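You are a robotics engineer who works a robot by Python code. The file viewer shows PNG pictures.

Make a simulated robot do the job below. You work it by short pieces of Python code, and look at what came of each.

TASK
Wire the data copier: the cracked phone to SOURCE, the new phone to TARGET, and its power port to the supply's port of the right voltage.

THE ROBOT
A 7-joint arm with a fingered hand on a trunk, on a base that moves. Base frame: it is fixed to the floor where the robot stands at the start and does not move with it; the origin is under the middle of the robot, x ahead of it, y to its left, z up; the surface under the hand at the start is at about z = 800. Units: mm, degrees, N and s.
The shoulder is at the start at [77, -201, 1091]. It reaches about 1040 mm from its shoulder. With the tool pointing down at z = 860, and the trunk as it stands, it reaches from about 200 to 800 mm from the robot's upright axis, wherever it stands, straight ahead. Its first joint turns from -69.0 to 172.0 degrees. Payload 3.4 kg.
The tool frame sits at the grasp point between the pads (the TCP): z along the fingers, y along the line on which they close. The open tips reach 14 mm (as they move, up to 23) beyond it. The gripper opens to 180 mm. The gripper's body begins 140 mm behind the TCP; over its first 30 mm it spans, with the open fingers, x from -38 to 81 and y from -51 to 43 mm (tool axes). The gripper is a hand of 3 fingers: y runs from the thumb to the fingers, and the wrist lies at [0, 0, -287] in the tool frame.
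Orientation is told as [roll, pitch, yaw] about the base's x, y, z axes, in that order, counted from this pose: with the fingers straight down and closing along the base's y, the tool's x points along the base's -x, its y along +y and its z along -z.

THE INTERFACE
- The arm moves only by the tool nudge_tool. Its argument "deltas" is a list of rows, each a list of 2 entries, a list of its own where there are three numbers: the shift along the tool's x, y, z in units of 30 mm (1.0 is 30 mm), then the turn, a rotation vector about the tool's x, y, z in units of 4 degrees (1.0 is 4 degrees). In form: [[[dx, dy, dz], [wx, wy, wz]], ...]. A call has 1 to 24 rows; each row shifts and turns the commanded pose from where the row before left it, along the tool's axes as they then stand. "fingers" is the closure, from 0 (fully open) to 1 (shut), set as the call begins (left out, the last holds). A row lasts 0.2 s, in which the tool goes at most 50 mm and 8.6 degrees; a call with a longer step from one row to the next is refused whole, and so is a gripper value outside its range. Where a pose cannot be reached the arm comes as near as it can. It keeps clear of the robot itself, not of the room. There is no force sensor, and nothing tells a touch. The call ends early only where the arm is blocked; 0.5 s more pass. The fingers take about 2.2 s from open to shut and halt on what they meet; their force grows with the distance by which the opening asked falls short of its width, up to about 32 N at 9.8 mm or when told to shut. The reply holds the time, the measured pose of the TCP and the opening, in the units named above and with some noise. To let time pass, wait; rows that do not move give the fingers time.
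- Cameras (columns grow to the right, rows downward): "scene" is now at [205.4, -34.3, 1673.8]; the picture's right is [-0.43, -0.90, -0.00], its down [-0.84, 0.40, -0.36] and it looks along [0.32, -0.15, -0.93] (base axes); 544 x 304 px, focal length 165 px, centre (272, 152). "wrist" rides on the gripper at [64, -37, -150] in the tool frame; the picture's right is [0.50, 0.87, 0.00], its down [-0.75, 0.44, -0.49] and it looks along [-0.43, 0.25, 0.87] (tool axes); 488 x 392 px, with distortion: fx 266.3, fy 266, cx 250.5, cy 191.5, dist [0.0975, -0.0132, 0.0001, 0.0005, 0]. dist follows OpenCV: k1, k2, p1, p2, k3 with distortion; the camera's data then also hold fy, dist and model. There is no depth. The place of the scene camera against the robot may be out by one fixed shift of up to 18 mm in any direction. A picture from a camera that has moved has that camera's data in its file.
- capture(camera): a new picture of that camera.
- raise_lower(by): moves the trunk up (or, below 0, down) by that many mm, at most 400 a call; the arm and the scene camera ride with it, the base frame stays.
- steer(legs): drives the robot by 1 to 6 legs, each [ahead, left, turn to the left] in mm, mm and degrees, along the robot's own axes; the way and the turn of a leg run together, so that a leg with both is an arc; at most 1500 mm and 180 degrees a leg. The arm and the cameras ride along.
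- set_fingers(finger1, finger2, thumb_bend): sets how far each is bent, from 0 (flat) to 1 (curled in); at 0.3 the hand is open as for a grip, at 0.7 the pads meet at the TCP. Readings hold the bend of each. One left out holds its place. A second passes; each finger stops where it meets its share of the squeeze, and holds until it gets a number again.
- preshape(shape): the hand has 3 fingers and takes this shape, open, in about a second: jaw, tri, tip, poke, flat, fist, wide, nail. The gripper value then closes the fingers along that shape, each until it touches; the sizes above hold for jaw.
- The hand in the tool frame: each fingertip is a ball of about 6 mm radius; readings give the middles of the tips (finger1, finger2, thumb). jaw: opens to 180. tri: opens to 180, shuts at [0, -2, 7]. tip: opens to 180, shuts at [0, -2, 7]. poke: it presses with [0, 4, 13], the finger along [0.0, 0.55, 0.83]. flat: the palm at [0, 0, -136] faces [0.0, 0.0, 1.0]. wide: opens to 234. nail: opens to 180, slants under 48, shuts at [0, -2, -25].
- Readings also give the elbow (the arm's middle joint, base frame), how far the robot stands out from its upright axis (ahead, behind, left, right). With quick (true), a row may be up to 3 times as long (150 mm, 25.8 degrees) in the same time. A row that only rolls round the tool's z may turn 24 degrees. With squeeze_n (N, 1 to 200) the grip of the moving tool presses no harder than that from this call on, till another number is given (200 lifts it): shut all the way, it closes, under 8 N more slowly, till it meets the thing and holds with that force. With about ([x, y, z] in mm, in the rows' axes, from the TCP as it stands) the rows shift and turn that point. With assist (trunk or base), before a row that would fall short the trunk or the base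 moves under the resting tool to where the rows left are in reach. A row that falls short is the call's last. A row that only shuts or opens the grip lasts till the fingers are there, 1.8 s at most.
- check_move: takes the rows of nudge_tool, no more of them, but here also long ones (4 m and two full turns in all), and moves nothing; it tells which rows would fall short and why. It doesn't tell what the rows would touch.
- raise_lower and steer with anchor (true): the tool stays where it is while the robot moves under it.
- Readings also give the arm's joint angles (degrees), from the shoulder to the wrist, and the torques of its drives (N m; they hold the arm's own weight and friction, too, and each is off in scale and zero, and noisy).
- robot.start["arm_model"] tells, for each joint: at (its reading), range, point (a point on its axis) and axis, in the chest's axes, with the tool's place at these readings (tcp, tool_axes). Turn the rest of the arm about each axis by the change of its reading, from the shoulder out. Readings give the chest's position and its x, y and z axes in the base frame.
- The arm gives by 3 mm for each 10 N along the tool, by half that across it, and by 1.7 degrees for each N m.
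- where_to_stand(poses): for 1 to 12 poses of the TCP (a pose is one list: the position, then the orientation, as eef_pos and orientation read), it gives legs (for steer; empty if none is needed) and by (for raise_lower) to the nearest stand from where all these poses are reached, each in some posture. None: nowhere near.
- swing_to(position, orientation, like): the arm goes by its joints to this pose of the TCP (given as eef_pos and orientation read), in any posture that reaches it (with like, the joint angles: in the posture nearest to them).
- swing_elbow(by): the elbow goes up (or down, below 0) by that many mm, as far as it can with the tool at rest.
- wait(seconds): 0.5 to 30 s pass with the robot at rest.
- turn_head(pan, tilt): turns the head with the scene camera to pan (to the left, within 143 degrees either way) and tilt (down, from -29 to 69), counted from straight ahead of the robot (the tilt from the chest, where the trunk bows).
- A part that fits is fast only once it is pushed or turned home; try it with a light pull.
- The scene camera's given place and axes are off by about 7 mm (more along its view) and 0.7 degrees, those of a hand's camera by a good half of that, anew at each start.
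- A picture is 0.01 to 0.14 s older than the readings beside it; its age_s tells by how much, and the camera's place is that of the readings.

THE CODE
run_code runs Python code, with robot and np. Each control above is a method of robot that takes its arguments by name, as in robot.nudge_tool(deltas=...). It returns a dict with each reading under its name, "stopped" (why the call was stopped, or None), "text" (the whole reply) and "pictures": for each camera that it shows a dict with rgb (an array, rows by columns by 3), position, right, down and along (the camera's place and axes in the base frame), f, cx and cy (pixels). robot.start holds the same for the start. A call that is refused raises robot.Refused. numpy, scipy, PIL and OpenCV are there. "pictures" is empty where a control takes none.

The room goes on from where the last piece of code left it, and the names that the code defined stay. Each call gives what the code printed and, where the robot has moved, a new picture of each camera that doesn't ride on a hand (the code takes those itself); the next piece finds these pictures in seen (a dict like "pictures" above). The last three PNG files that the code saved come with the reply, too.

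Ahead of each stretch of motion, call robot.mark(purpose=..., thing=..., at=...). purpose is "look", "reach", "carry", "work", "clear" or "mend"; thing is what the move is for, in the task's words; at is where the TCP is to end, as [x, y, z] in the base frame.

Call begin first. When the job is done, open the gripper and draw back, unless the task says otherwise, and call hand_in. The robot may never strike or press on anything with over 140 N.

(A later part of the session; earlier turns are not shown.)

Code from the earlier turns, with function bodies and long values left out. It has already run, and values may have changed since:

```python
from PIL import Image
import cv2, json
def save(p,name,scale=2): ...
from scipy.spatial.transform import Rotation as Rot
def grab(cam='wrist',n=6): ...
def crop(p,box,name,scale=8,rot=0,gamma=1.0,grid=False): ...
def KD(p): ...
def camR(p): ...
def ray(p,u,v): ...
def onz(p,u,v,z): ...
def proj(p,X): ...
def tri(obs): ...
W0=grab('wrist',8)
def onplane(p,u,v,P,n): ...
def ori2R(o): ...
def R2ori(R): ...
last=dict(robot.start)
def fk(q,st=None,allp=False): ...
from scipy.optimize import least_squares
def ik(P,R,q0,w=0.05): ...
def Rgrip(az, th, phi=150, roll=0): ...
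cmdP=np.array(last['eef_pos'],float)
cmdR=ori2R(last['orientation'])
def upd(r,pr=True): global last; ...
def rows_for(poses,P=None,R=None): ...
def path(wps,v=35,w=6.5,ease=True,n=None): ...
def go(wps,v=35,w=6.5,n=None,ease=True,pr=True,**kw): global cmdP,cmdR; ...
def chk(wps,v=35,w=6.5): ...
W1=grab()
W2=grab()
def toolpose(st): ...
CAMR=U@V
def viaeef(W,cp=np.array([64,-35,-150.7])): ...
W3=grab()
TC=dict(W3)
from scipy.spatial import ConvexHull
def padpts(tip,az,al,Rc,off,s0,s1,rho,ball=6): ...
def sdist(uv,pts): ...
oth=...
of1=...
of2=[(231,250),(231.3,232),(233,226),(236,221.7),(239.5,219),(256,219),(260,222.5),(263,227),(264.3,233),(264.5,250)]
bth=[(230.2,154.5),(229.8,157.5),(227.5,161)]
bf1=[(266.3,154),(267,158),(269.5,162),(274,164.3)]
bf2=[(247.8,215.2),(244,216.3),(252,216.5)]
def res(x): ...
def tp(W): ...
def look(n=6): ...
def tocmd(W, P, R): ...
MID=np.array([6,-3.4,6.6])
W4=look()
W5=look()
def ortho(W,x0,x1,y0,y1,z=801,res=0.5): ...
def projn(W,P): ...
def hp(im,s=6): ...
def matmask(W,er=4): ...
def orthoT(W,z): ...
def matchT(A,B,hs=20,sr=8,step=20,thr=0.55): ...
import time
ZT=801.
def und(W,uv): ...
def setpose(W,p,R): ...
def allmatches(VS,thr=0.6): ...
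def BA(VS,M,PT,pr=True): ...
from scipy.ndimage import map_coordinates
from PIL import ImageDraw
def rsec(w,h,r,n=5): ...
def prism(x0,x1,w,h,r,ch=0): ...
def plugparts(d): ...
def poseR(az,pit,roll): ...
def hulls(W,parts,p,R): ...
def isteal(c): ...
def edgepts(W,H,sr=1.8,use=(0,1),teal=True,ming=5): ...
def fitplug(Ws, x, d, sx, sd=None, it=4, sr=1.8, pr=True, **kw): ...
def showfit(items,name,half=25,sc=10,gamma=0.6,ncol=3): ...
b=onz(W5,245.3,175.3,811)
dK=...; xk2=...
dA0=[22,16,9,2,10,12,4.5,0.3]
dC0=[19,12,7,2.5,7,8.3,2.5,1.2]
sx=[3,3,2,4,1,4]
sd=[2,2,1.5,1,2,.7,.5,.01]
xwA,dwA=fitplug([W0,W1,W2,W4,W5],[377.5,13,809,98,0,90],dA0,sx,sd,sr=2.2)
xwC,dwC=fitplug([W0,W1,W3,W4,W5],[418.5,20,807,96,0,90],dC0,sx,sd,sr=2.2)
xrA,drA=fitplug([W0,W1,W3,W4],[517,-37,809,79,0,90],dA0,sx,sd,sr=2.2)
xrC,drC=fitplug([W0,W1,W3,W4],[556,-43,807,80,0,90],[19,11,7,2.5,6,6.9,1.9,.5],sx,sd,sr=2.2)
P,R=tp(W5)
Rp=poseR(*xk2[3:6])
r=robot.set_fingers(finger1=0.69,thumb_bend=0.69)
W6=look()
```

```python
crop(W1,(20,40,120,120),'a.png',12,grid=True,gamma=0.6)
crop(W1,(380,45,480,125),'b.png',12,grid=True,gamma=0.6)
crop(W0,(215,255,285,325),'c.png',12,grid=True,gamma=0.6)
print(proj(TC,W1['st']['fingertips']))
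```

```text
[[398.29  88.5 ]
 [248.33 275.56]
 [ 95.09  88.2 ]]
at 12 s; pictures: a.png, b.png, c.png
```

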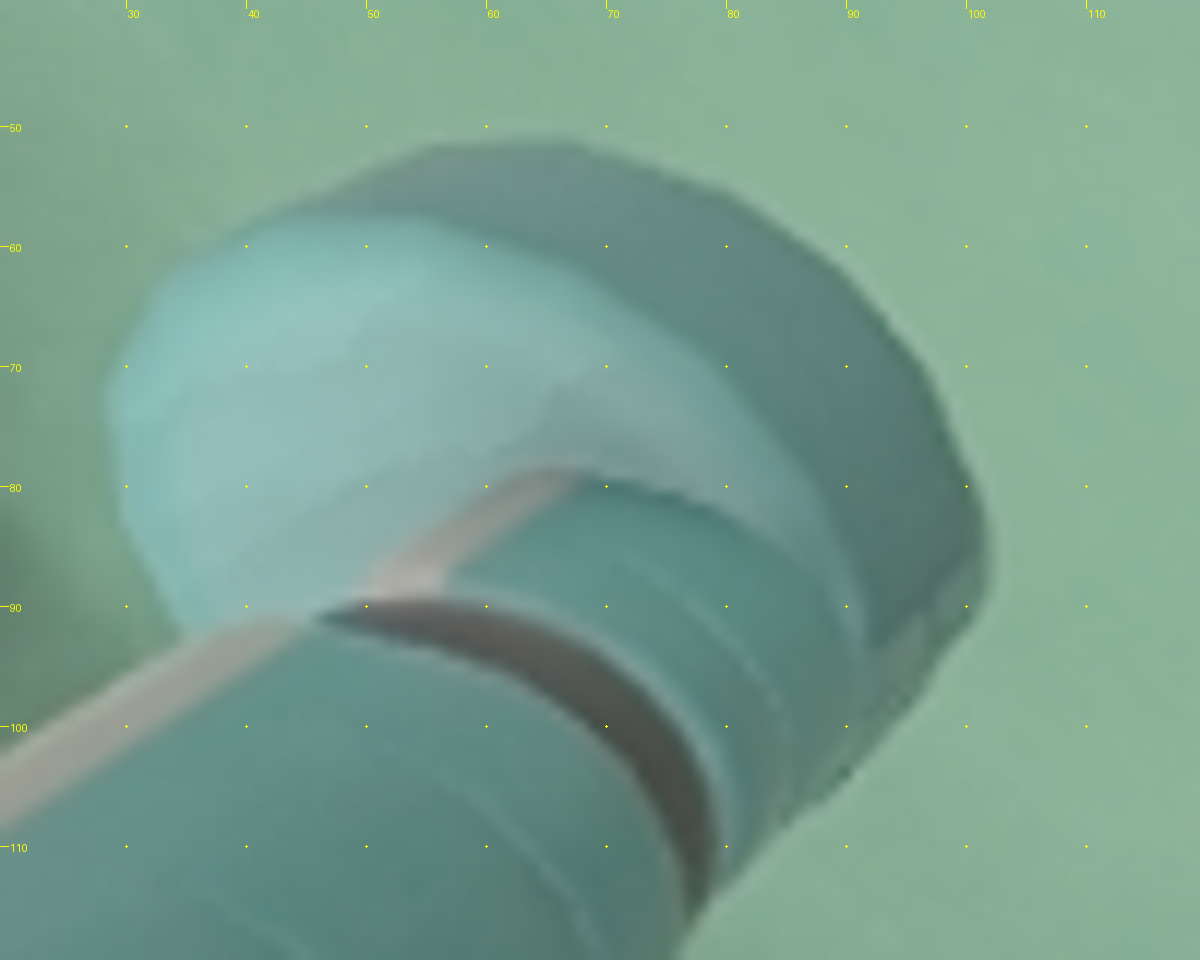

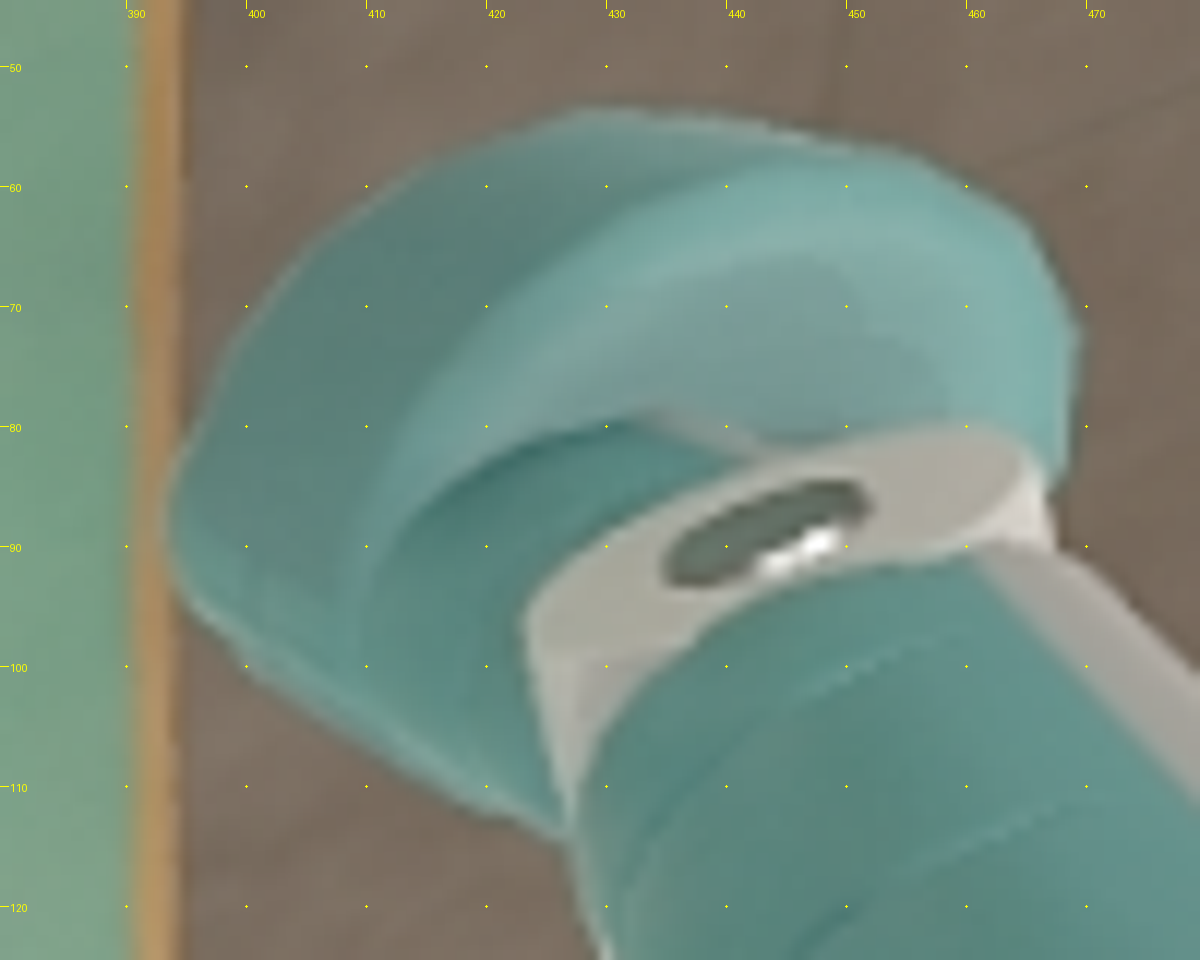

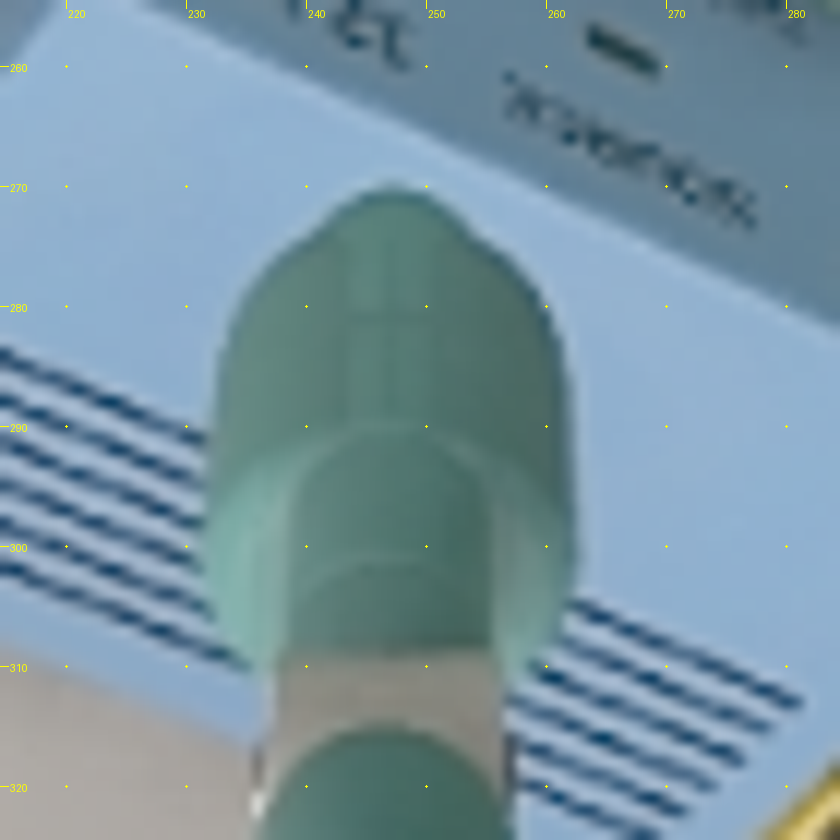

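```python
OB=[ # tip, az, pad outline, ball outline
(W3['st']['fingertips'][2],270,oth,bth),(W3['st']['fingertips'][0],30,of1,bf1),(W2['st']['fingertips'][1],150,of2,bf2),
(W2['st']['fingertips'][2],270,[(136.8,129),(138.3,120),(143,113),(150,109.2),(165,108.6),(178,109.5),(184,112.7),(189.5,118),(192.5,125),(185,147.3),(175,151.7),(163,154.7)],[(195,135),(194.5,139.5),(191,143.5)]),
(W2['st']['fingertips'][0],30,[(357.5,118.5),(353,111),(347,106.8),(340,106.3),(322,108.7),(315,111.7),(309,115.5),(305.3,120),(302.6,127),(315,149.7),(323,151.5),(338,152)],[(300.4,136),(301,140.5),(304,144.3)]),
(W1['st']['fingertips'][2],270,[(34.7,92),(29.7,82),(28.3,72),(33.3,62),(45,55.6),(55.5,51.5),(67,51.2),(80,55.3),(89.5,61.7),(96.5,70),(88,106)],[(102.3,85),(101.5,90)]),
(W1['st']['fingertips'][0],30,[(468,84),(469.4,72),(465,62.5),(455,57),(442,54.7),(428,53.3),(415,58.3),(405,65),(398.7,73),(401,101),(418,111.3)],[(393.4,87),(394,92)]),
(W1['st']['fingertips'][1],150,[(231.2,300),(232.6,286),(235,279),(239,274.8),(256,275.5),(260,280),(262,287),(262.7,300)],[(247.3,269.8),(243.5,271),(251.3,271.3)])]
dRm=Rot.from_rotvec(np.radians([0.09,0.18,-0.33])).as_matrix()
def res(x):
    T=dict(TC);T['position']=x[:3];T['right'],T['down'],T['along']=(CAMR@dRm).T
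    Rc,off,s0,s1,rho,ball=x[3:9];out=[]
    for k,(tip,az,o,b) in enumerate(OB):
        f={270:0,30:1,150:2}[az];A,B=padpts(np.array(tip)+x[17+3*f:20+3*f],az,x[9+k],Rc,off,s0,s1,rho,ball); out+=list(sdist(projn(T,A),o))+list(sdist(projn(T,B),b))
    return np.r_[out,x[17:]*0.7]
s=least_squares(res,np.r_[64,-35,-148,11.5,5.5,-20,5,9,6,30,40,30,22,30,5,10,5,np.zeros(9)+.01],diff_step=1e-3);print(s.x,np.abs(s.fun).max(),s.fun.std())
print('cam shift in cam axes',(s.x[:3]-[64,-37,-150])@CAMR)
PX=s.x
for al in (PX[9],PX[10]):
  A,B=padpts([0,-13,6.5],270,al+2,*PX[3:9])
  for th in (0,15,30):
    R=Rgrip(0,th);a=(A-np.array([0,-13,6.5]))@R.T
    print(th,'lowest',a[a[:,2].argmin()],'front',a[a[:,0].argmax()],'inner',a[a[:,1].argmax()])
```

```text
[  60.79  -33.55 -144.11   11.51    5.07  -18.19    5.69    9.13    6.51
   30.5    36.91   28.65   19.61   34.3   -11.93   -5.39  -20.92    0.37
   -0.1    -0.12    0.06    0.1    -0.44   -0.47    0.02    0.67] 1.1768958923390187 0.4234801501138721
cam shift in cam axes [1.38 1.03 7.34]
0 lowest [ -3.87  -6.7  -10.22] front [ 8.35 -6.    0.64] inner [-3.57  5.91  0.8 ]
15 lowest [ -4.46  -7.08 -11.32] front [ 8.21 -5.75  0.17] inner [-3.65  5.91 -0.15]
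30 lowest [ -4.47  -7.12 -12.35] front [ 8.16 -6.02 -0.8 ] inner [-3.49  5.91 -1.09]
0 lowest [ -4.47  -7.73 -11.08] front [ 8.32 -6.05  0.52] inner [-3.62  5.82  1.17]
15 lowest [ -3.64  -6.08 -12.16] front [ 8.35 -6.4  -0.57] inner [-3.8   5.82  0.19]
30 lowest [ -3.44  -6.24 -13.13] front [ 8.5  -6.2  -1.48] inner [-3.72  5.82 -0.8 ]
at 12 s; pictures: none, as the robot has not moved
```

```python
CP=PX[:3].copy();CAMR0=CAMR.copy();CAMR=CAMR0@dRm
TC['position']=CP;TC['right'],TC['down'],TC['along']=CAMR.T
robot.mark(purpose='carry',thing='power cable plug to the supply 12 V port',at=[635,-268,845])
go([(cmdP+[0,0,18],cmdR)],v=6)
print(last['joint torques'],last['grip_width'])
W7=look()
crop(W7,(190,110,310,210),'b.png',12,grid=True,gamma=0.6)
```

```text
t 13.8 stop None P [443.7 -53.4 836. ] dP [-2.14  1.    1.72] dR [-0.04  0.13  0.16] q [87.0, 55.8, -78.0, 114.8, -75.2, 73.3, 72.2] bend [0.69, 0.22, 0.67] tips [[8.8, 1.0, 9.4], [-92.1, 53.9, 2.6], [-0.1, -15.3, 7.9]]
[19.13, 3.58, 9.46, 0.19, 1.32, -0.23, 0.32] 3.5
at 14 s; pictures: scene, b.png
```

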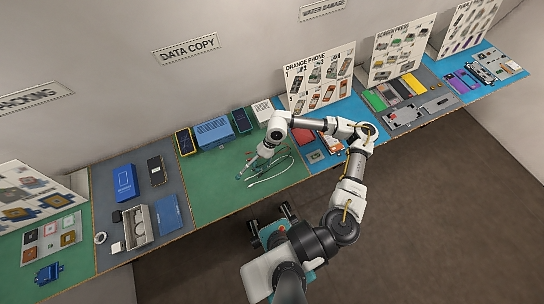

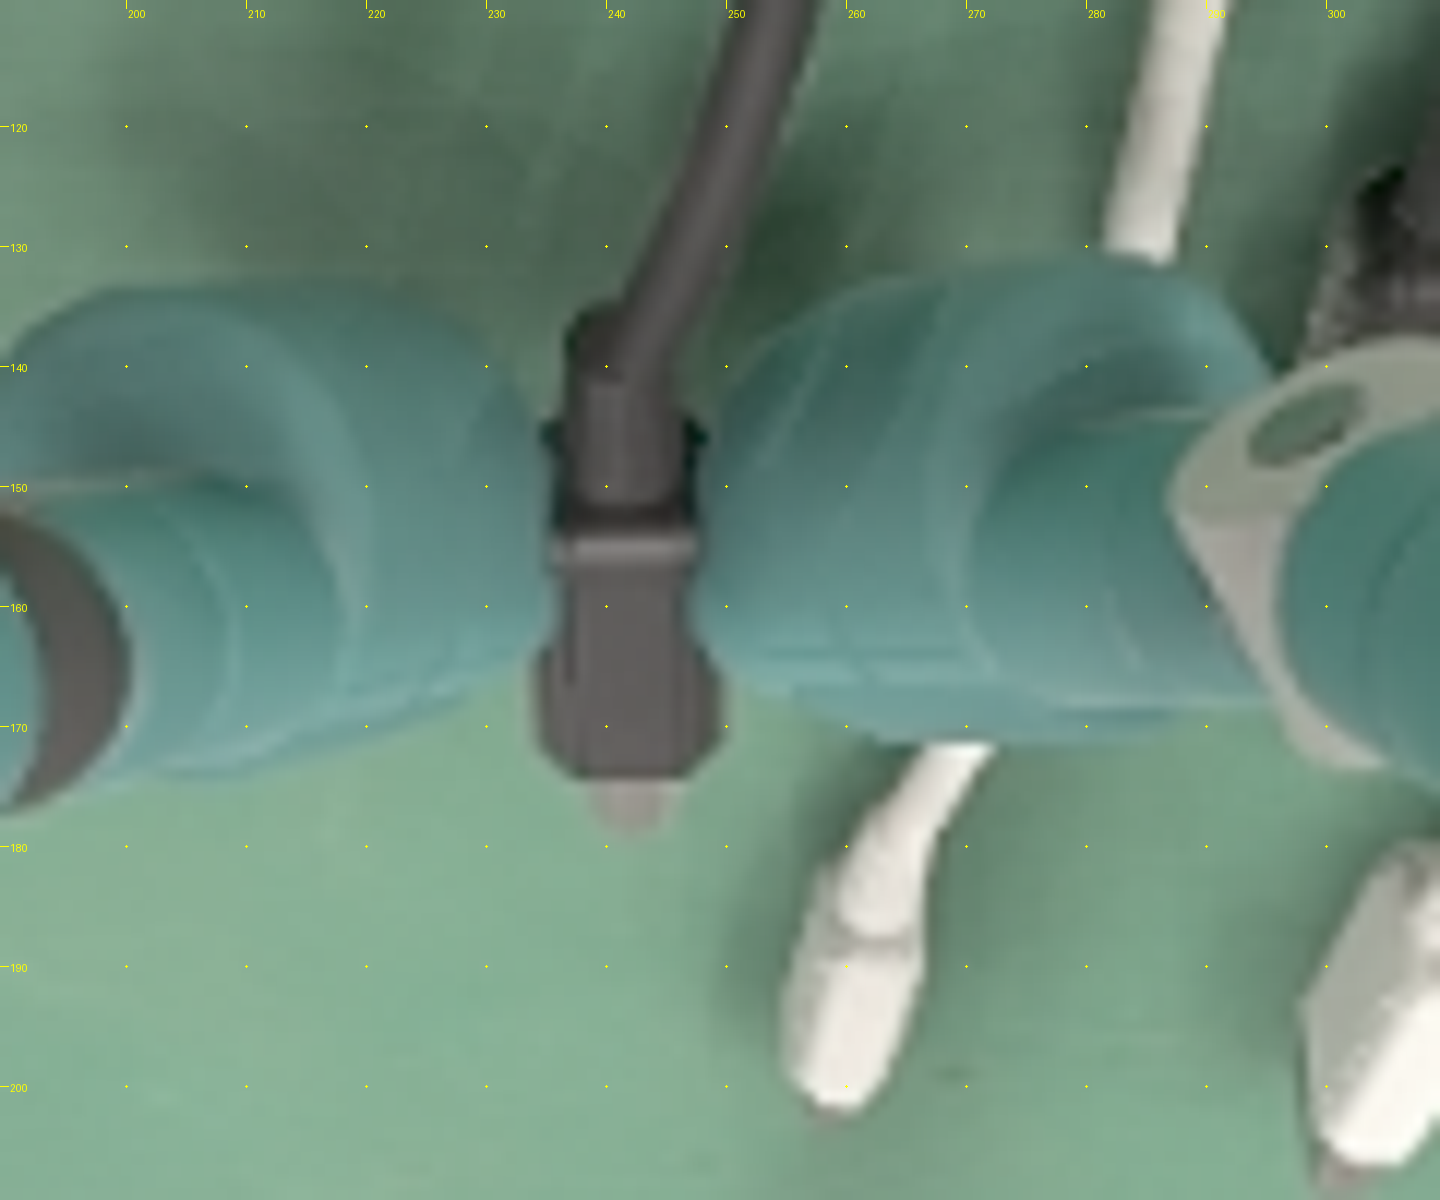

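```python
VS=[W0,W1,W2,W3,W4,W5,W6,W7]
import inspect
MT0=np.array([1.2,1.2,7.0,0.09,0.18,-0.33]);MTS=np.array([1,1,1,.1,.1,.1])
def BA(VS,M,PT,pr=True):
    for W in VS:
        if 'given' not in W: W['given']=(W['position'].copy(),camR(W))
    n=len(VS);names=list(PT)
    X0=[tri([(VS[i],*uv) for i,uv in PT[k].items()])[0] for k in names]
    UN={k:{i:und(VS[i],uv)[0] for i,uv in PT[k].items()} for k in names}
    def poses(x): return [(W['given'][0]+x[6*i:6*i+3],W['given'][1]@Rot.from_rotvec(np.radians(x[6*i+3:6*i+6])).as_matrix()) for i,W in enumerate(VS)]
    def f(x):
        ps=poses(x);out=[];mt=x[6*n:6*n+6]
        for i,j,a,b in M:
            def hit(k,u):
                d=u@ps[k][1].T;return ps[k][0]+d*((ZT-ps[k][0][2])/d[:,2:3])
            X=0.5*(hit(i,a)+hit(j,b))
            for k,u in((i,a),(j,b)):
                c=(X-ps[k][0])@ps[k][1];out.append(((c[:,:2]/c[:,2:]-u[:,:2])*266/0.25).ravel())
        for q,k in enumerate(names):
            X=x[6*n+7+3*q:6*n+10+3*q]
            for i,u in UN[k].items():
                c=(X-ps[i][0])@ps[i][1];out.append((c[:2]/c[2]-u[:2])*266/0.3)
        for i,W in enumerate(VS):
            out.append((x[6*i:6*i+3]-W['given'][1]@mt[:3]-[0,0,x[6*n+6]])/1.2);out.append((x[6*i+3:6*i+6]-mt[3:])/0.1)
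        out.append((mt-MT0)/MTS);out.append([x[6*n+6]/10])
        return np.concatenate(out)
    s=least_squares(f,np.r_[np.zeros(6*n),MT0,0,np.ravel(X0)],loss='soft_l1')
    for W,(p,R) in zip(VS,poses(s.x)): setpose(W,p,R)
    global MT;MT=s.x[6*n:6*n+7]
    if pr:
        print('rms',s.fun.std(),'mount',s.x[6*n:6*n+7])
        for i,W in enumerate(VS):
            P,R=toolpose(W['st']);p,r=tp(W)
            print(i,'vs cam',s.x[6*i:6*i+3]-W['given'][1]@MT[:3]-[0,0,MT[6]],s.x[6*i+3:6*i+6],'vs eef',p-P,np.degrees(Rot.from_matrix(R.T@r).as_rotvec()), 'vs cmd',p-W['cmd'][0] if 'cmd' in W else '')
    return {k:s.x[6*n+7+3*q:6*n+10+3*q] for q,k in enumerate(names)}
t0=time.time()
for it in range(2):
    M=allmatches(VS);BA(VS,M,{},it==1)
print(time.time()-t0)
s0=onz(W0,85.5,158.5,ZT);s1=onz(W0,150.5,189.5,ZT);print('supply',s0,s1,np.degrees(np.arctan2(*(s1-s0)[[1,0]])))
n=np.cross(s1-s0,[0,0,1]);n/=np.linalg.norm(n);V12=onplane(W0,91.8,176.3,s0,n);print(V12)
print(tri([(W0,238.3,245),(W1,134.8,213.2)]),tri([(W0,266.2,258.5),(W1,161,236)]),tri([(W0,292.5,271.5),(W1,182.5,255)]),tri([(W0,187.7,220.8),(W1,72.8,160.2)]),tri([(W0,333.9,292),(W1,210.5,280)]),sep='\n')
Rs=Rgrip(-2,30)
chk([((480,-90,880),Rgrip(70,30)),((570,-240,870),Rgrip(10,30)),((600,-265,850),Rs),((645,-267,850),Rs)])
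```

```text
rms 0.2402046993855783 mount [ 1.07  1.15  7.    0.05  0.24 -0.37  0.79]
0 vs cam [-0.2   0.18  0.37] [ 0.21  0.52 -0.29] vs eef [ 0.09 -0.9   1.58] [-0.27  0.29 -0.14] vs cmd 
1 vs cam [ 0.3  -0.35 -0.88] [ 0.02  0.33 -0.36] vs eef [ 0.89 -1.47  0.83] [-0.2  -0.11 -0.07] vs cmd 
2 vs cam [ 0.84 -0.47 -0.01] [ 0.02  0.21 -0.34] vs eef [-1.02 -0.53  2.6 ] [ 0.08 -0.01  0.05] vs cmd 
3 vs cam [ 1.27 -0.42 -0.33] [-0.03  0.26 -0.41] vs eef [-0.79 -0.36  2.29] [-0.06 -0.09 -0.08] vs cmd [-1.59  0.14  2.09]
4 vs cam [-0.12  0.22  0.18] [ 0.01  0.12 -0.05] vs eef [-0.48 -1.25  2.95] [-0.06 -0.21  0.18] vs cmd [-1.74  0.76  3.58]
5 vs cam [-0.2   0.89  1.37] [ 0.11  0.28 -0.41] vs eef [ 0.71 -0.39  2.9 ] [-0.04  0.04 -0.14] vs cmd [-1.87 -0.42  5.42]
6 vs cam [-0.88  1.13  0.34] [ 0.05  0.26 -0.45] vs eef [-0.07 -1.93  1.72] [ 0.03 -0.05 -0.08] vs cmd [-1.41 -0.13  4.64]
7 vs cam [-0.74 -0.96 -0.9 ] [ 0.03  0.15 -0.46] vs eef [ 0.08 -0.61  1.34] [ 0.03 -0.02 -0.12] vs cmd [-2.06  0.39  3.06]
12.54885220527649
supply [ 651.56 -287.6   801.  ] [ 654.93 -178.46  801.  ] 88.2339296138585
[ 652.41 -260.04  837.2 ]
(array([657.5 ,   3.28, 842.1 ]), [array([-0.01,  0.01]), array([ 0.02, -0.01])])
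(array([660.94,  65.94, 840.36]), [array([-0.04,  0.05]), array([ 0.08, -0.04])])
(array([662.56, 127.52, 841.  ]), [array([ 0.01, -0.02]), array([-0.02,  0.01])])
(array([653.36, -99.03, 842.86]), [array([ 0.01, -0.01]), array([-0.02,  0.01])])
(array([666.59, 231.99, 840.09]), [array([ 0.03, -0.05]), array([-0.05,  0.04])])
every row is in reach
fingertips at the last pose, as now bent (base frame): [[642.0, -260.0, 840.0], [739.0, -268.0, 903.0], [641.0, -278.0, 841.0]]
at 14 s; pictures: scene
```

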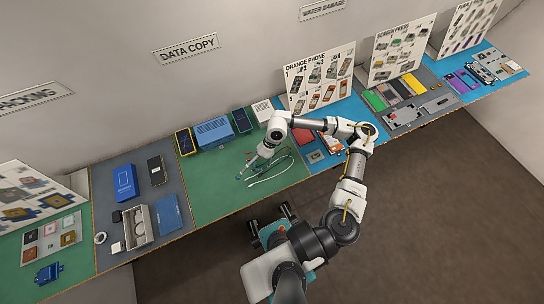

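```python
dK=np.array([21,10,10,2.2,9.2,5.3,5.3,2.65])
xk2,dK=fitplug([W0,W1,W3,W4,W5],xk2,dK,[2,2,.3,3,.5,1],[.5,.3,.3,.5,1,.2,.2,.01])
x6,_=fitplug([W6],xk2+[1,0,0,3,0,0],dK,[2,2,.3,5,1,4])
def totool(W,x):
    P,R=tp(W);return R.T@(x[:3]-P),R.T@poseR(*x[3:6])
def toworld(W,h):
    P,R=tp(W);e=Rot.from_matrix(R@h[1]).as_euler('ZYX',degrees=True);return np.r_[P+R@h[0],e[0],-e[1],e[2]]
H=totool(W6,x6)
x7,_=fitplug([W7],toworld(W7,H),dK,[1,2,.5,5,3,4]);H=totool(W7,x7);print(H[0])
showfit([(W5,xk2,dK),(W6,x6,dK),(W7,x7,dK)],'a.png')
def toolfor(H,x):
    R=poseR(*x[3:6])@H[1].T;return x[:3]-R@H[0],R
Ps,_=toolfor(H,np.array([650-70,-258,841+22,-2,0,0]))
tgt=tocmd(W7,Ps,Rs)
go([((470,-80,872),Rgrip(80,30)),((530,-215,885),Rgrip(25,30)),tgt])
W8=look();crop(W8,(0,0,488,392),'b.png',3,rot=180)
```

```text
pose [440.24 -39.25 806.05 104.16   1.08   0.45] dims [20.18  9.97 10.13  2.35  2.35  5.3   5.29  2.65] n [35, 46, 64, 78, 82] rms 0.44
pose [443.35 -38.99 806.08 109.13   1.18  -1.99] dims [20.18  9.97 10.13  2.35  2.35  5.3   5.29  2.65] n [33] rms 0.25
pose [443.89 -38.65 822.55 106.43   2.33   0.04] dims [20.18  9.97 10.13  2.35  2.35  5.3   5.29  2.65] n [31] rms 0.17
[-6.69 -0.42 20.24]
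t 18.2 stop None P [ 566.7 -252.1  877.9] dP [-1.44  1.34  2.59] dR [-0.17 -0.14 -0.21] q [75.3, 65.2, -49.9, 124.7, -114.8, 92.7, 173.2] bend [0.69, 0.22, 0.67] tips [[8.1, 1.2, 9.5], [-92.1, 53.9, 2.6], [-0.1, -15.3, 7.9]]
at 18 s; pictures: scene, a.png, b.png
```

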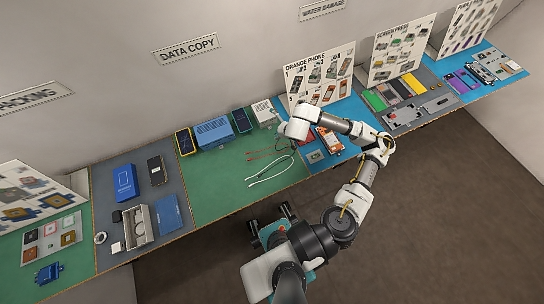

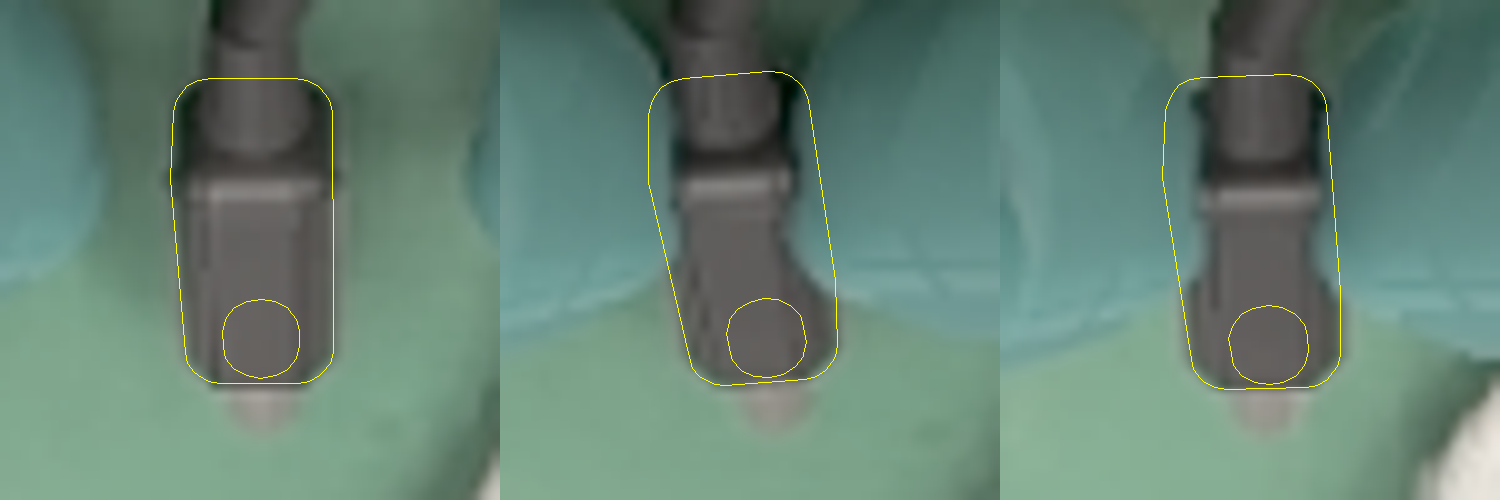

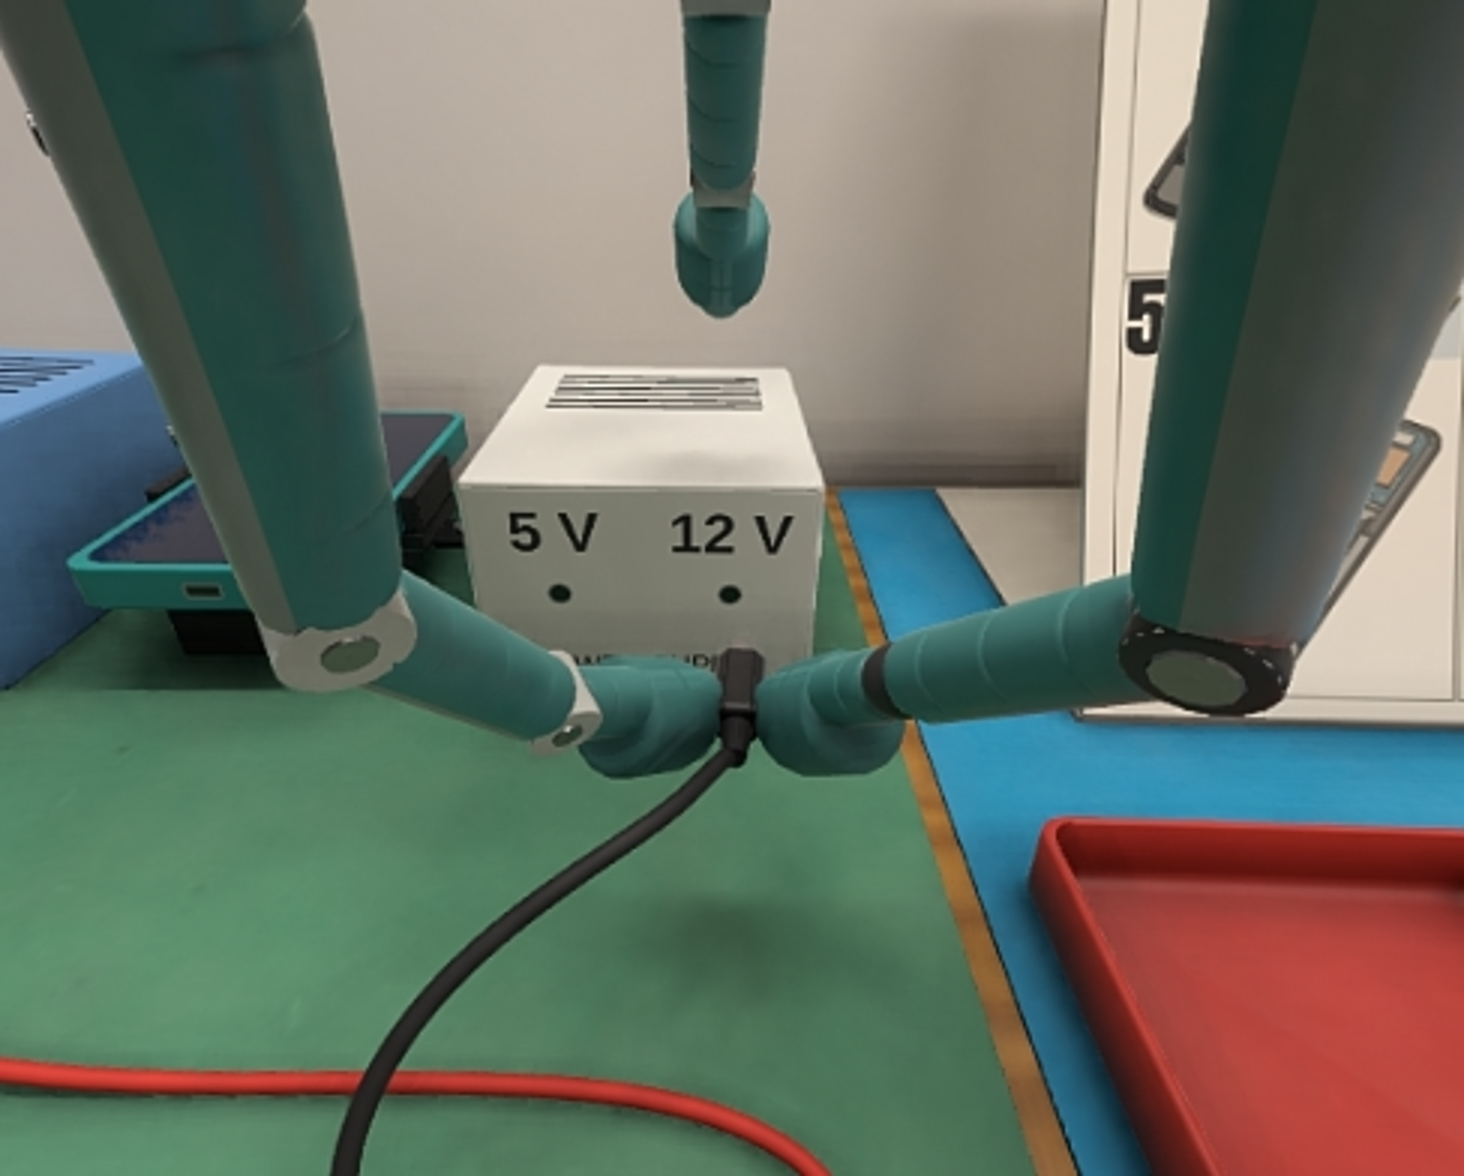

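```python
crop(W8,(205,125,275,215),'a.png',14,grid=True,gamma=0.7)
crop(W8,(200,150,345,280),'b.png',10,grid=True,gamma=0.8)
crop(W8,(385,165,470,225),'c.png',14,grid=True,gamma=0.7)
def initpose(W):
    if 'given' not in W: W['given']=(W['position'].copy(),camR(W))
    p,R=W['given'];setpose(W,p+R@MT[:3]+[0,0,MT[6]],R@Rot.from_rotvec(np.radians(MT[3:6])).as_matrix())
initpose(W8)
O8=orthoT(W8,ZT)
for V in (W0,W1):
    m=matchT(orthoT(V,ZT),O8);print(len(m),np.median(m[:,2:4]-m[:,:2],0),np.std(m[:,2:4]-m[:,:2],0))
```

```text
27 [ 2.58 -1.74] [0.16 0.28]
11 [ 2.64 -1.79] [0.11 0.15]
at 18 s; pictures: a.png, b.png, c.png
```

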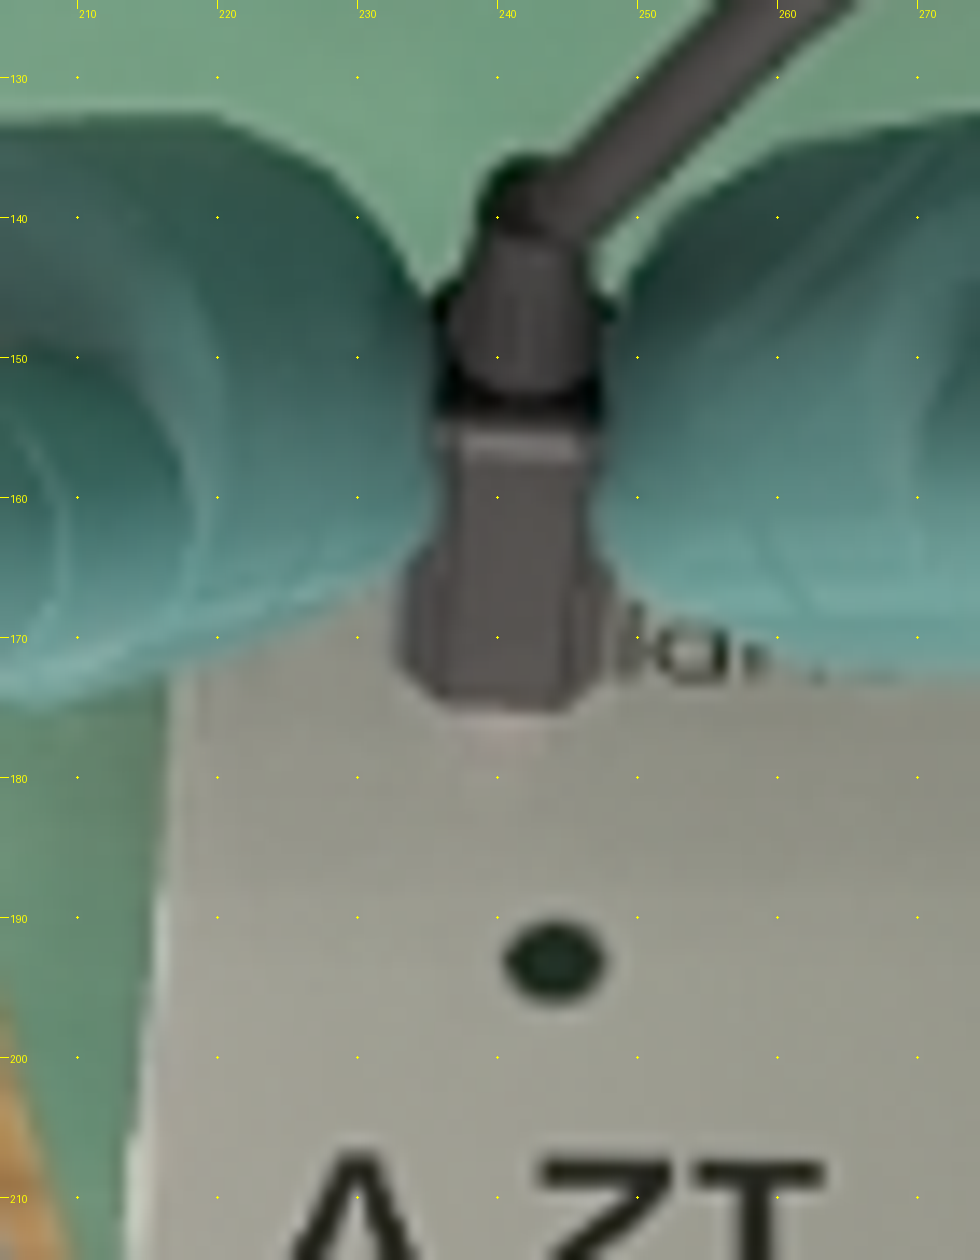

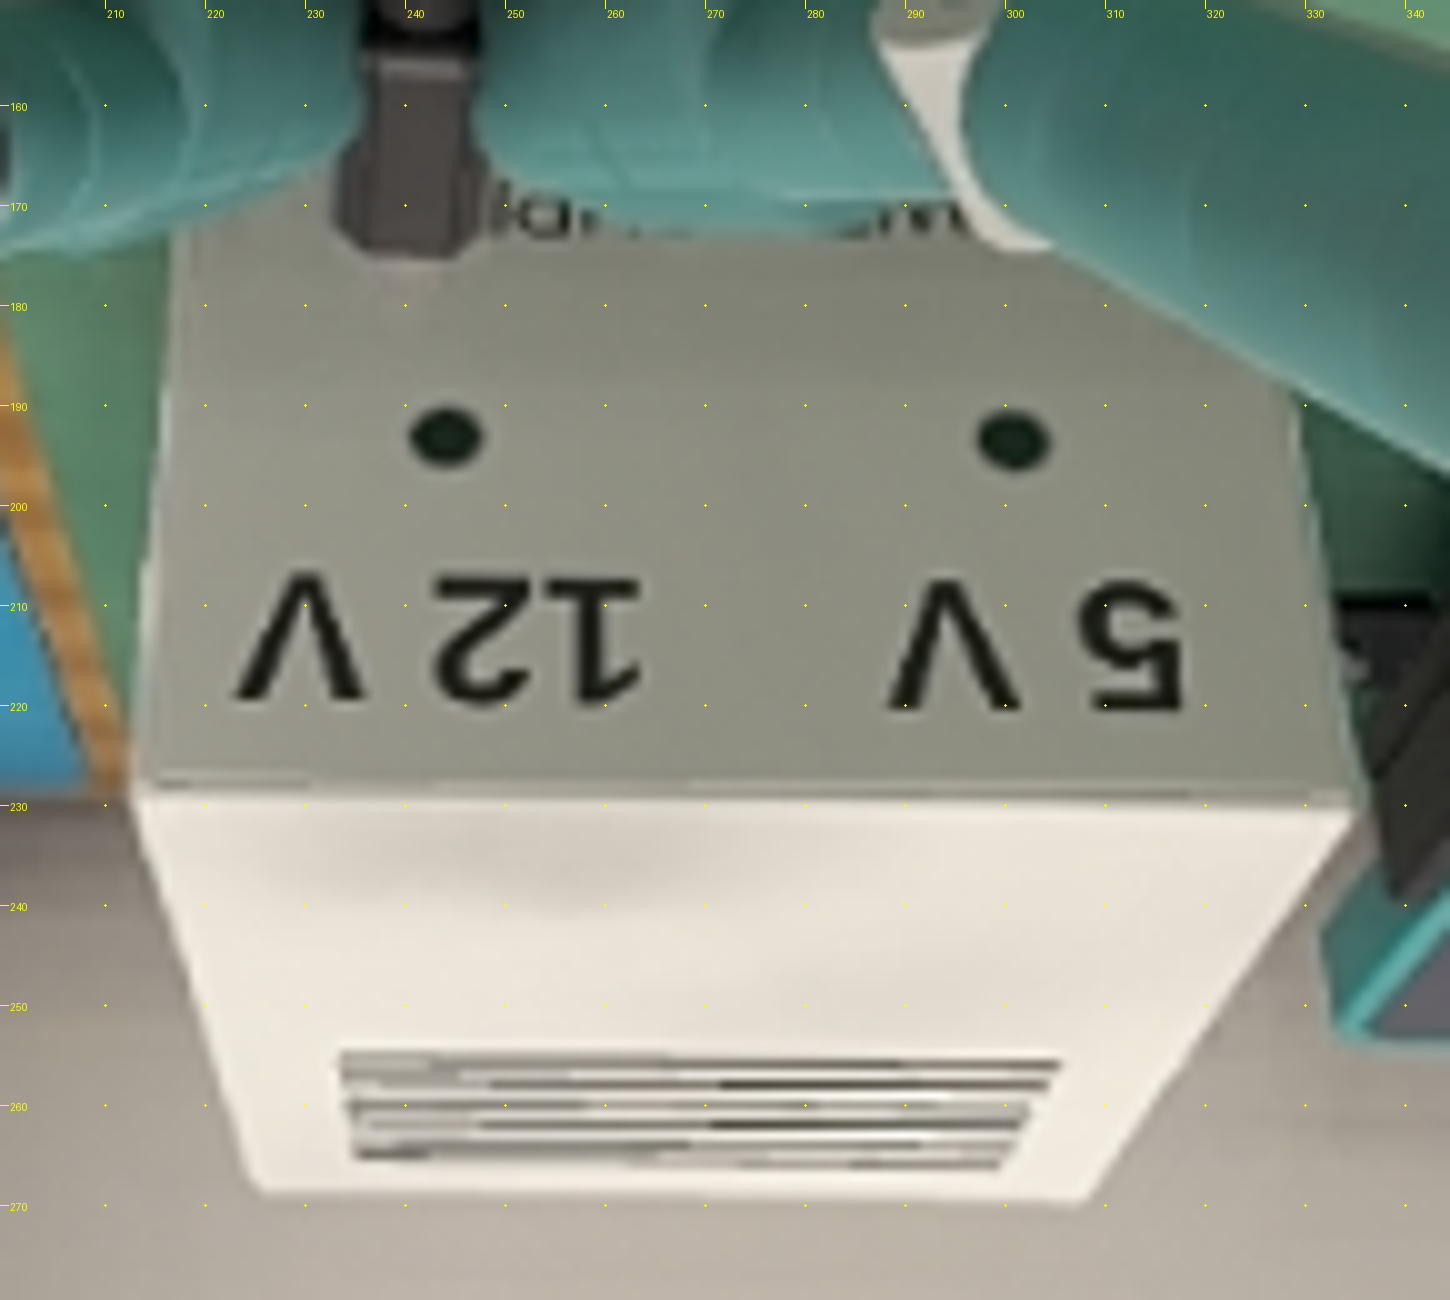

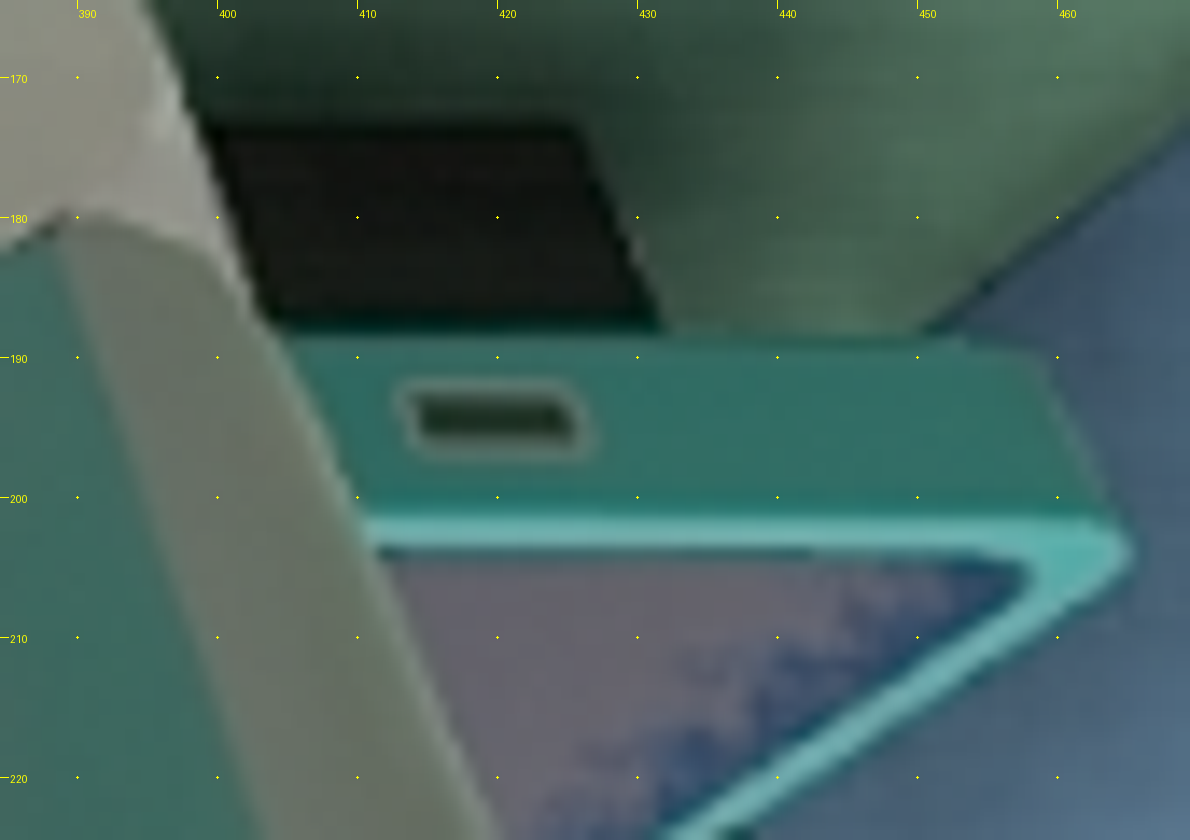

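```python
def blob(W,u,v,ru=6,rv=5,pr=False):
    for _ in range(2):
        x0,y0=int(round(u))-ru,int(round(v))-rv;a=W['rgb'][y0:y0+2*rv+1,x0:x0+2*ru+1].sum(2)
        bg=np.median(np.r_[a[0],a[-1],a[:,0],a[:,-1]]);mn=np.percentile(a,3);w=np.clip((bg-a)/(bg-mn)*1.4-0.2,0,1)
        from scipy.ndimage import label
        lb,_n=label(w>0.05);k=lb[np.unravel_index(cv2.GaussianBlur(w,(0,0),1).argmax(),w.shape)];w=w*(lb==k)
        yy,xx=np.mgrid[y0:y0+2*rv+1,x0:x0+2*ru+1];u,v=(w*xx).sum()/w.sum(),(w*yy).sum()/w.sum()
    if pr: print('blob',round(u,2),round(v,2),'area',w.sum().round(1))
    return (u,v)
VS=[W0,W1,W3,W4,W5,W6,W7,W8]
PT=dict(v12={0:blob(W0,91.8,176.3,5,3),7:blob(W8,244,193)},v5={0:blob(W0,126.7,192.6,5,3),7:blob(W8,301,193.5)},
 teal={0:(187.7,220.8),1:blob(W1,72.8,160.2),7:blob(W8,419.8,194.3,8,4)},
 pw={0:blob(W0,238.3,245,3,3),1:blob(W1,134.8,213.2,4,4)},src={0:blob(W0,266.2,258.5,5,3),1:blob(W1,161,236,4,4)},tgt={0:blob(W0,292.5,271.5,5,3),1:blob(W1,182.5,255,4,4)},
 sA={0:(56.5,179),7:(212.8,229.3)},sB={0:(134.2,212.7),7:(335.7,230.7)},sC={0:(106,266.3),7:(308.3,270)},sD={0:(35,240.5),7:(225.3,268.7)})
for it in range(2):
    M=allmatches(VS);X=BA(VS,M,PT,it==1)
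for k in X: print(k,X[k],[ (projn(VS[i],X[k])[0]-uv).round(2).tolist() for i,uv in PT[k].items()])
```

```text
rms 0.3157021334219397 mount [ 0.71  0.9   6.28  0.06  0.25 -0.39  1.22]
0 vs cam [0.12 0.02 0.43] [ 0.14  0.5  -0.29] vs eef [ 0.28 -1.63  2.65] [-0.28  0.22 -0.13] vs cmd 
1 vs cam [ 0.66 -0.42 -0.71] [ 0.01  0.3  -0.37] vs eef [ 1.43 -2.33  1.73] [-0.18 -0.14 -0.07] vs cmd 
2 vs cam [ 1.51 -0.67 -0.3 ] [-0.01  0.24 -0.42] vs eef [ 0.02 -1.27  2.86] [-0.04 -0.09 -0.07] vs cmd [-0.78 -0.77  2.66]
3 vs cam [0.16 0.06 0.  ] [ 0.02  0.11 -0.06] vs eef [ 0.37 -2.04  3.33] [-0.05 -0.21  0.18] vs cmd [-0.9  -0.03  3.96]
4 vs cam [0.06 0.72 1.16] [ 0.12  0.26 -0.41] vs eef [ 1.54 -1.2   3.23] [-0.02  0.04 -0.14] vs cmd [-1.04 -1.23  5.75]
5 vs cam [-0.65  0.97  0.1 ] [ 0.06  0.24 -0.45] vs eef [ 0.75 -2.72  2.04] [ 0.04 -0.06 -0.06] vs cmd [-0.59 -0.92  4.96]
6 vs cam [-0.47 -1.11 -1.08] [ 0.04  0.14 -0.47] vs eef [ 0.92 -1.39  1.71] [ 0.04 -0.02 -0.11] vs cmd [-1.22 -0.38  3.43]
7 vs cam [-1.19  0.37  0.41] [ 0.07  0.36 -0.44] vs eef [-2.15 -0.35  0.33] [-0.06  0.1  -0.19] vs cmd [-3.59  0.99  2.92]
v12 [ 651.56 -259.84  840.57] [[-0.02, -0.0], [0.01, -0.01]]
v5 [ 653.23 -206.1   840.68] [[0.06, -0.01], [-0.03, 0.02]]
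teal [ 653.18 -100.71  842.31] [[-0.12, -1.15], [-4.56, 2.38], [0.18, -0.39]]
pw [659.64   3.86 841.67] [[0.0, -0.0], [-0.0, 0.0]]
src [662.66  66.53 840.56] [[0.01, -0.01], [-0.01, 0.01]]
tgt [664.48 128.37 840.96] [[0.03, -0.04], [-0.04, 0.02]]
sA [ 651.66 -287.13  877.12] [[0.59, 0.1], [-0.25, 0.06]]
sB [ 654.21 -179.51  877.84] [[0.22, -0.03], [-0.09, 0.06]]
sC [ 781.07 -183.96  879.16] [[-0.7, 0.02], [0.27, -0.12]]
sD [ 775.87 -289.94  879.23] [[0.09, 0.02], [-0.07, 0.02]]
at 18 s; pictures: none, as the robot has not moved
```

```python
PORT=dict(v12=X['v12'],pw=X['pw'],src=X['src'],tgt=X['tgt'])
b=onz(W5,245.3,175.3,811)
dK=np.array([20.5,10,10,2.2,9.2,5.3,5.3,2.65])
xk2,dK=fitplug([W0,W1,W3,W4,W5],[b[0],b[1],806,103.5,0,0],dK,[2,2,.2,3,.3,1],[.5,.2,.2,.5,.3,.1,.1,.01],sr=1.3)
showfit([(W,xk2,dK) for W in (W0,W1,W3,W4,W5)],'a.png')
Rp=poseR(*xk2[3:6])
def inplug(W,uv,x,z): 
    R=poseR(*x[3:6]);return R.T@(onplane(W,*uv,x[:3]+R[:,2]*z,R[:,2])-x[:3])
print(inplug(W5,(245.3,175.2),xk2,4.6),inplug(W5,(244.8,155.5),xk2,4.7),inplug(W5,(244.3,138.3),xk2,0),inplug(W5,(245.6,180.3),xk2,2.2))
ims=[np.clip(W['rgb'][128:186,226:260],0,255) for W in (W5,W6,W7,W8)]
im=Image.fromarray(((np.hstack(ims)/255)**0.5*255).astype(np.uint8)).resize((34*4*12,58*12),Image.BICUBIC);d=ImageDraw.Draw(im)
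for k in range(4):
    for x in range(230,260,5):
        for y in range(130,186,5):
            X_,Y_=(k*34+x-226+.5)*12,(y-128+.5)*12;d.ellipse([X_-1,Y_-1,X_+1,Y_+1],fill=(255,255,0))
        d.text((X_,0),str(x),fill=(255,255,0))
for y in range(130,186,5): d.text((0,(y-128+.5)*12-4),str(y),fill=(255,255,0))
im.save('b.png')
```

```text
pose [441.   -39.61 805.95 104.06   0.04   0.36] dims [20.27 10.05 10.    2.22  9.35  5.28  5.3   2.65] n [38, 53, 68, 94, 94] rms 0.3
[ 0.5  -0.08  4.6 ] [-21.03   0.21   4.7 ] [-31.08   0.13   0.  ] [10.59 -0.19  2.2 ]
at 18 s; pictures: a.png, b.png
```

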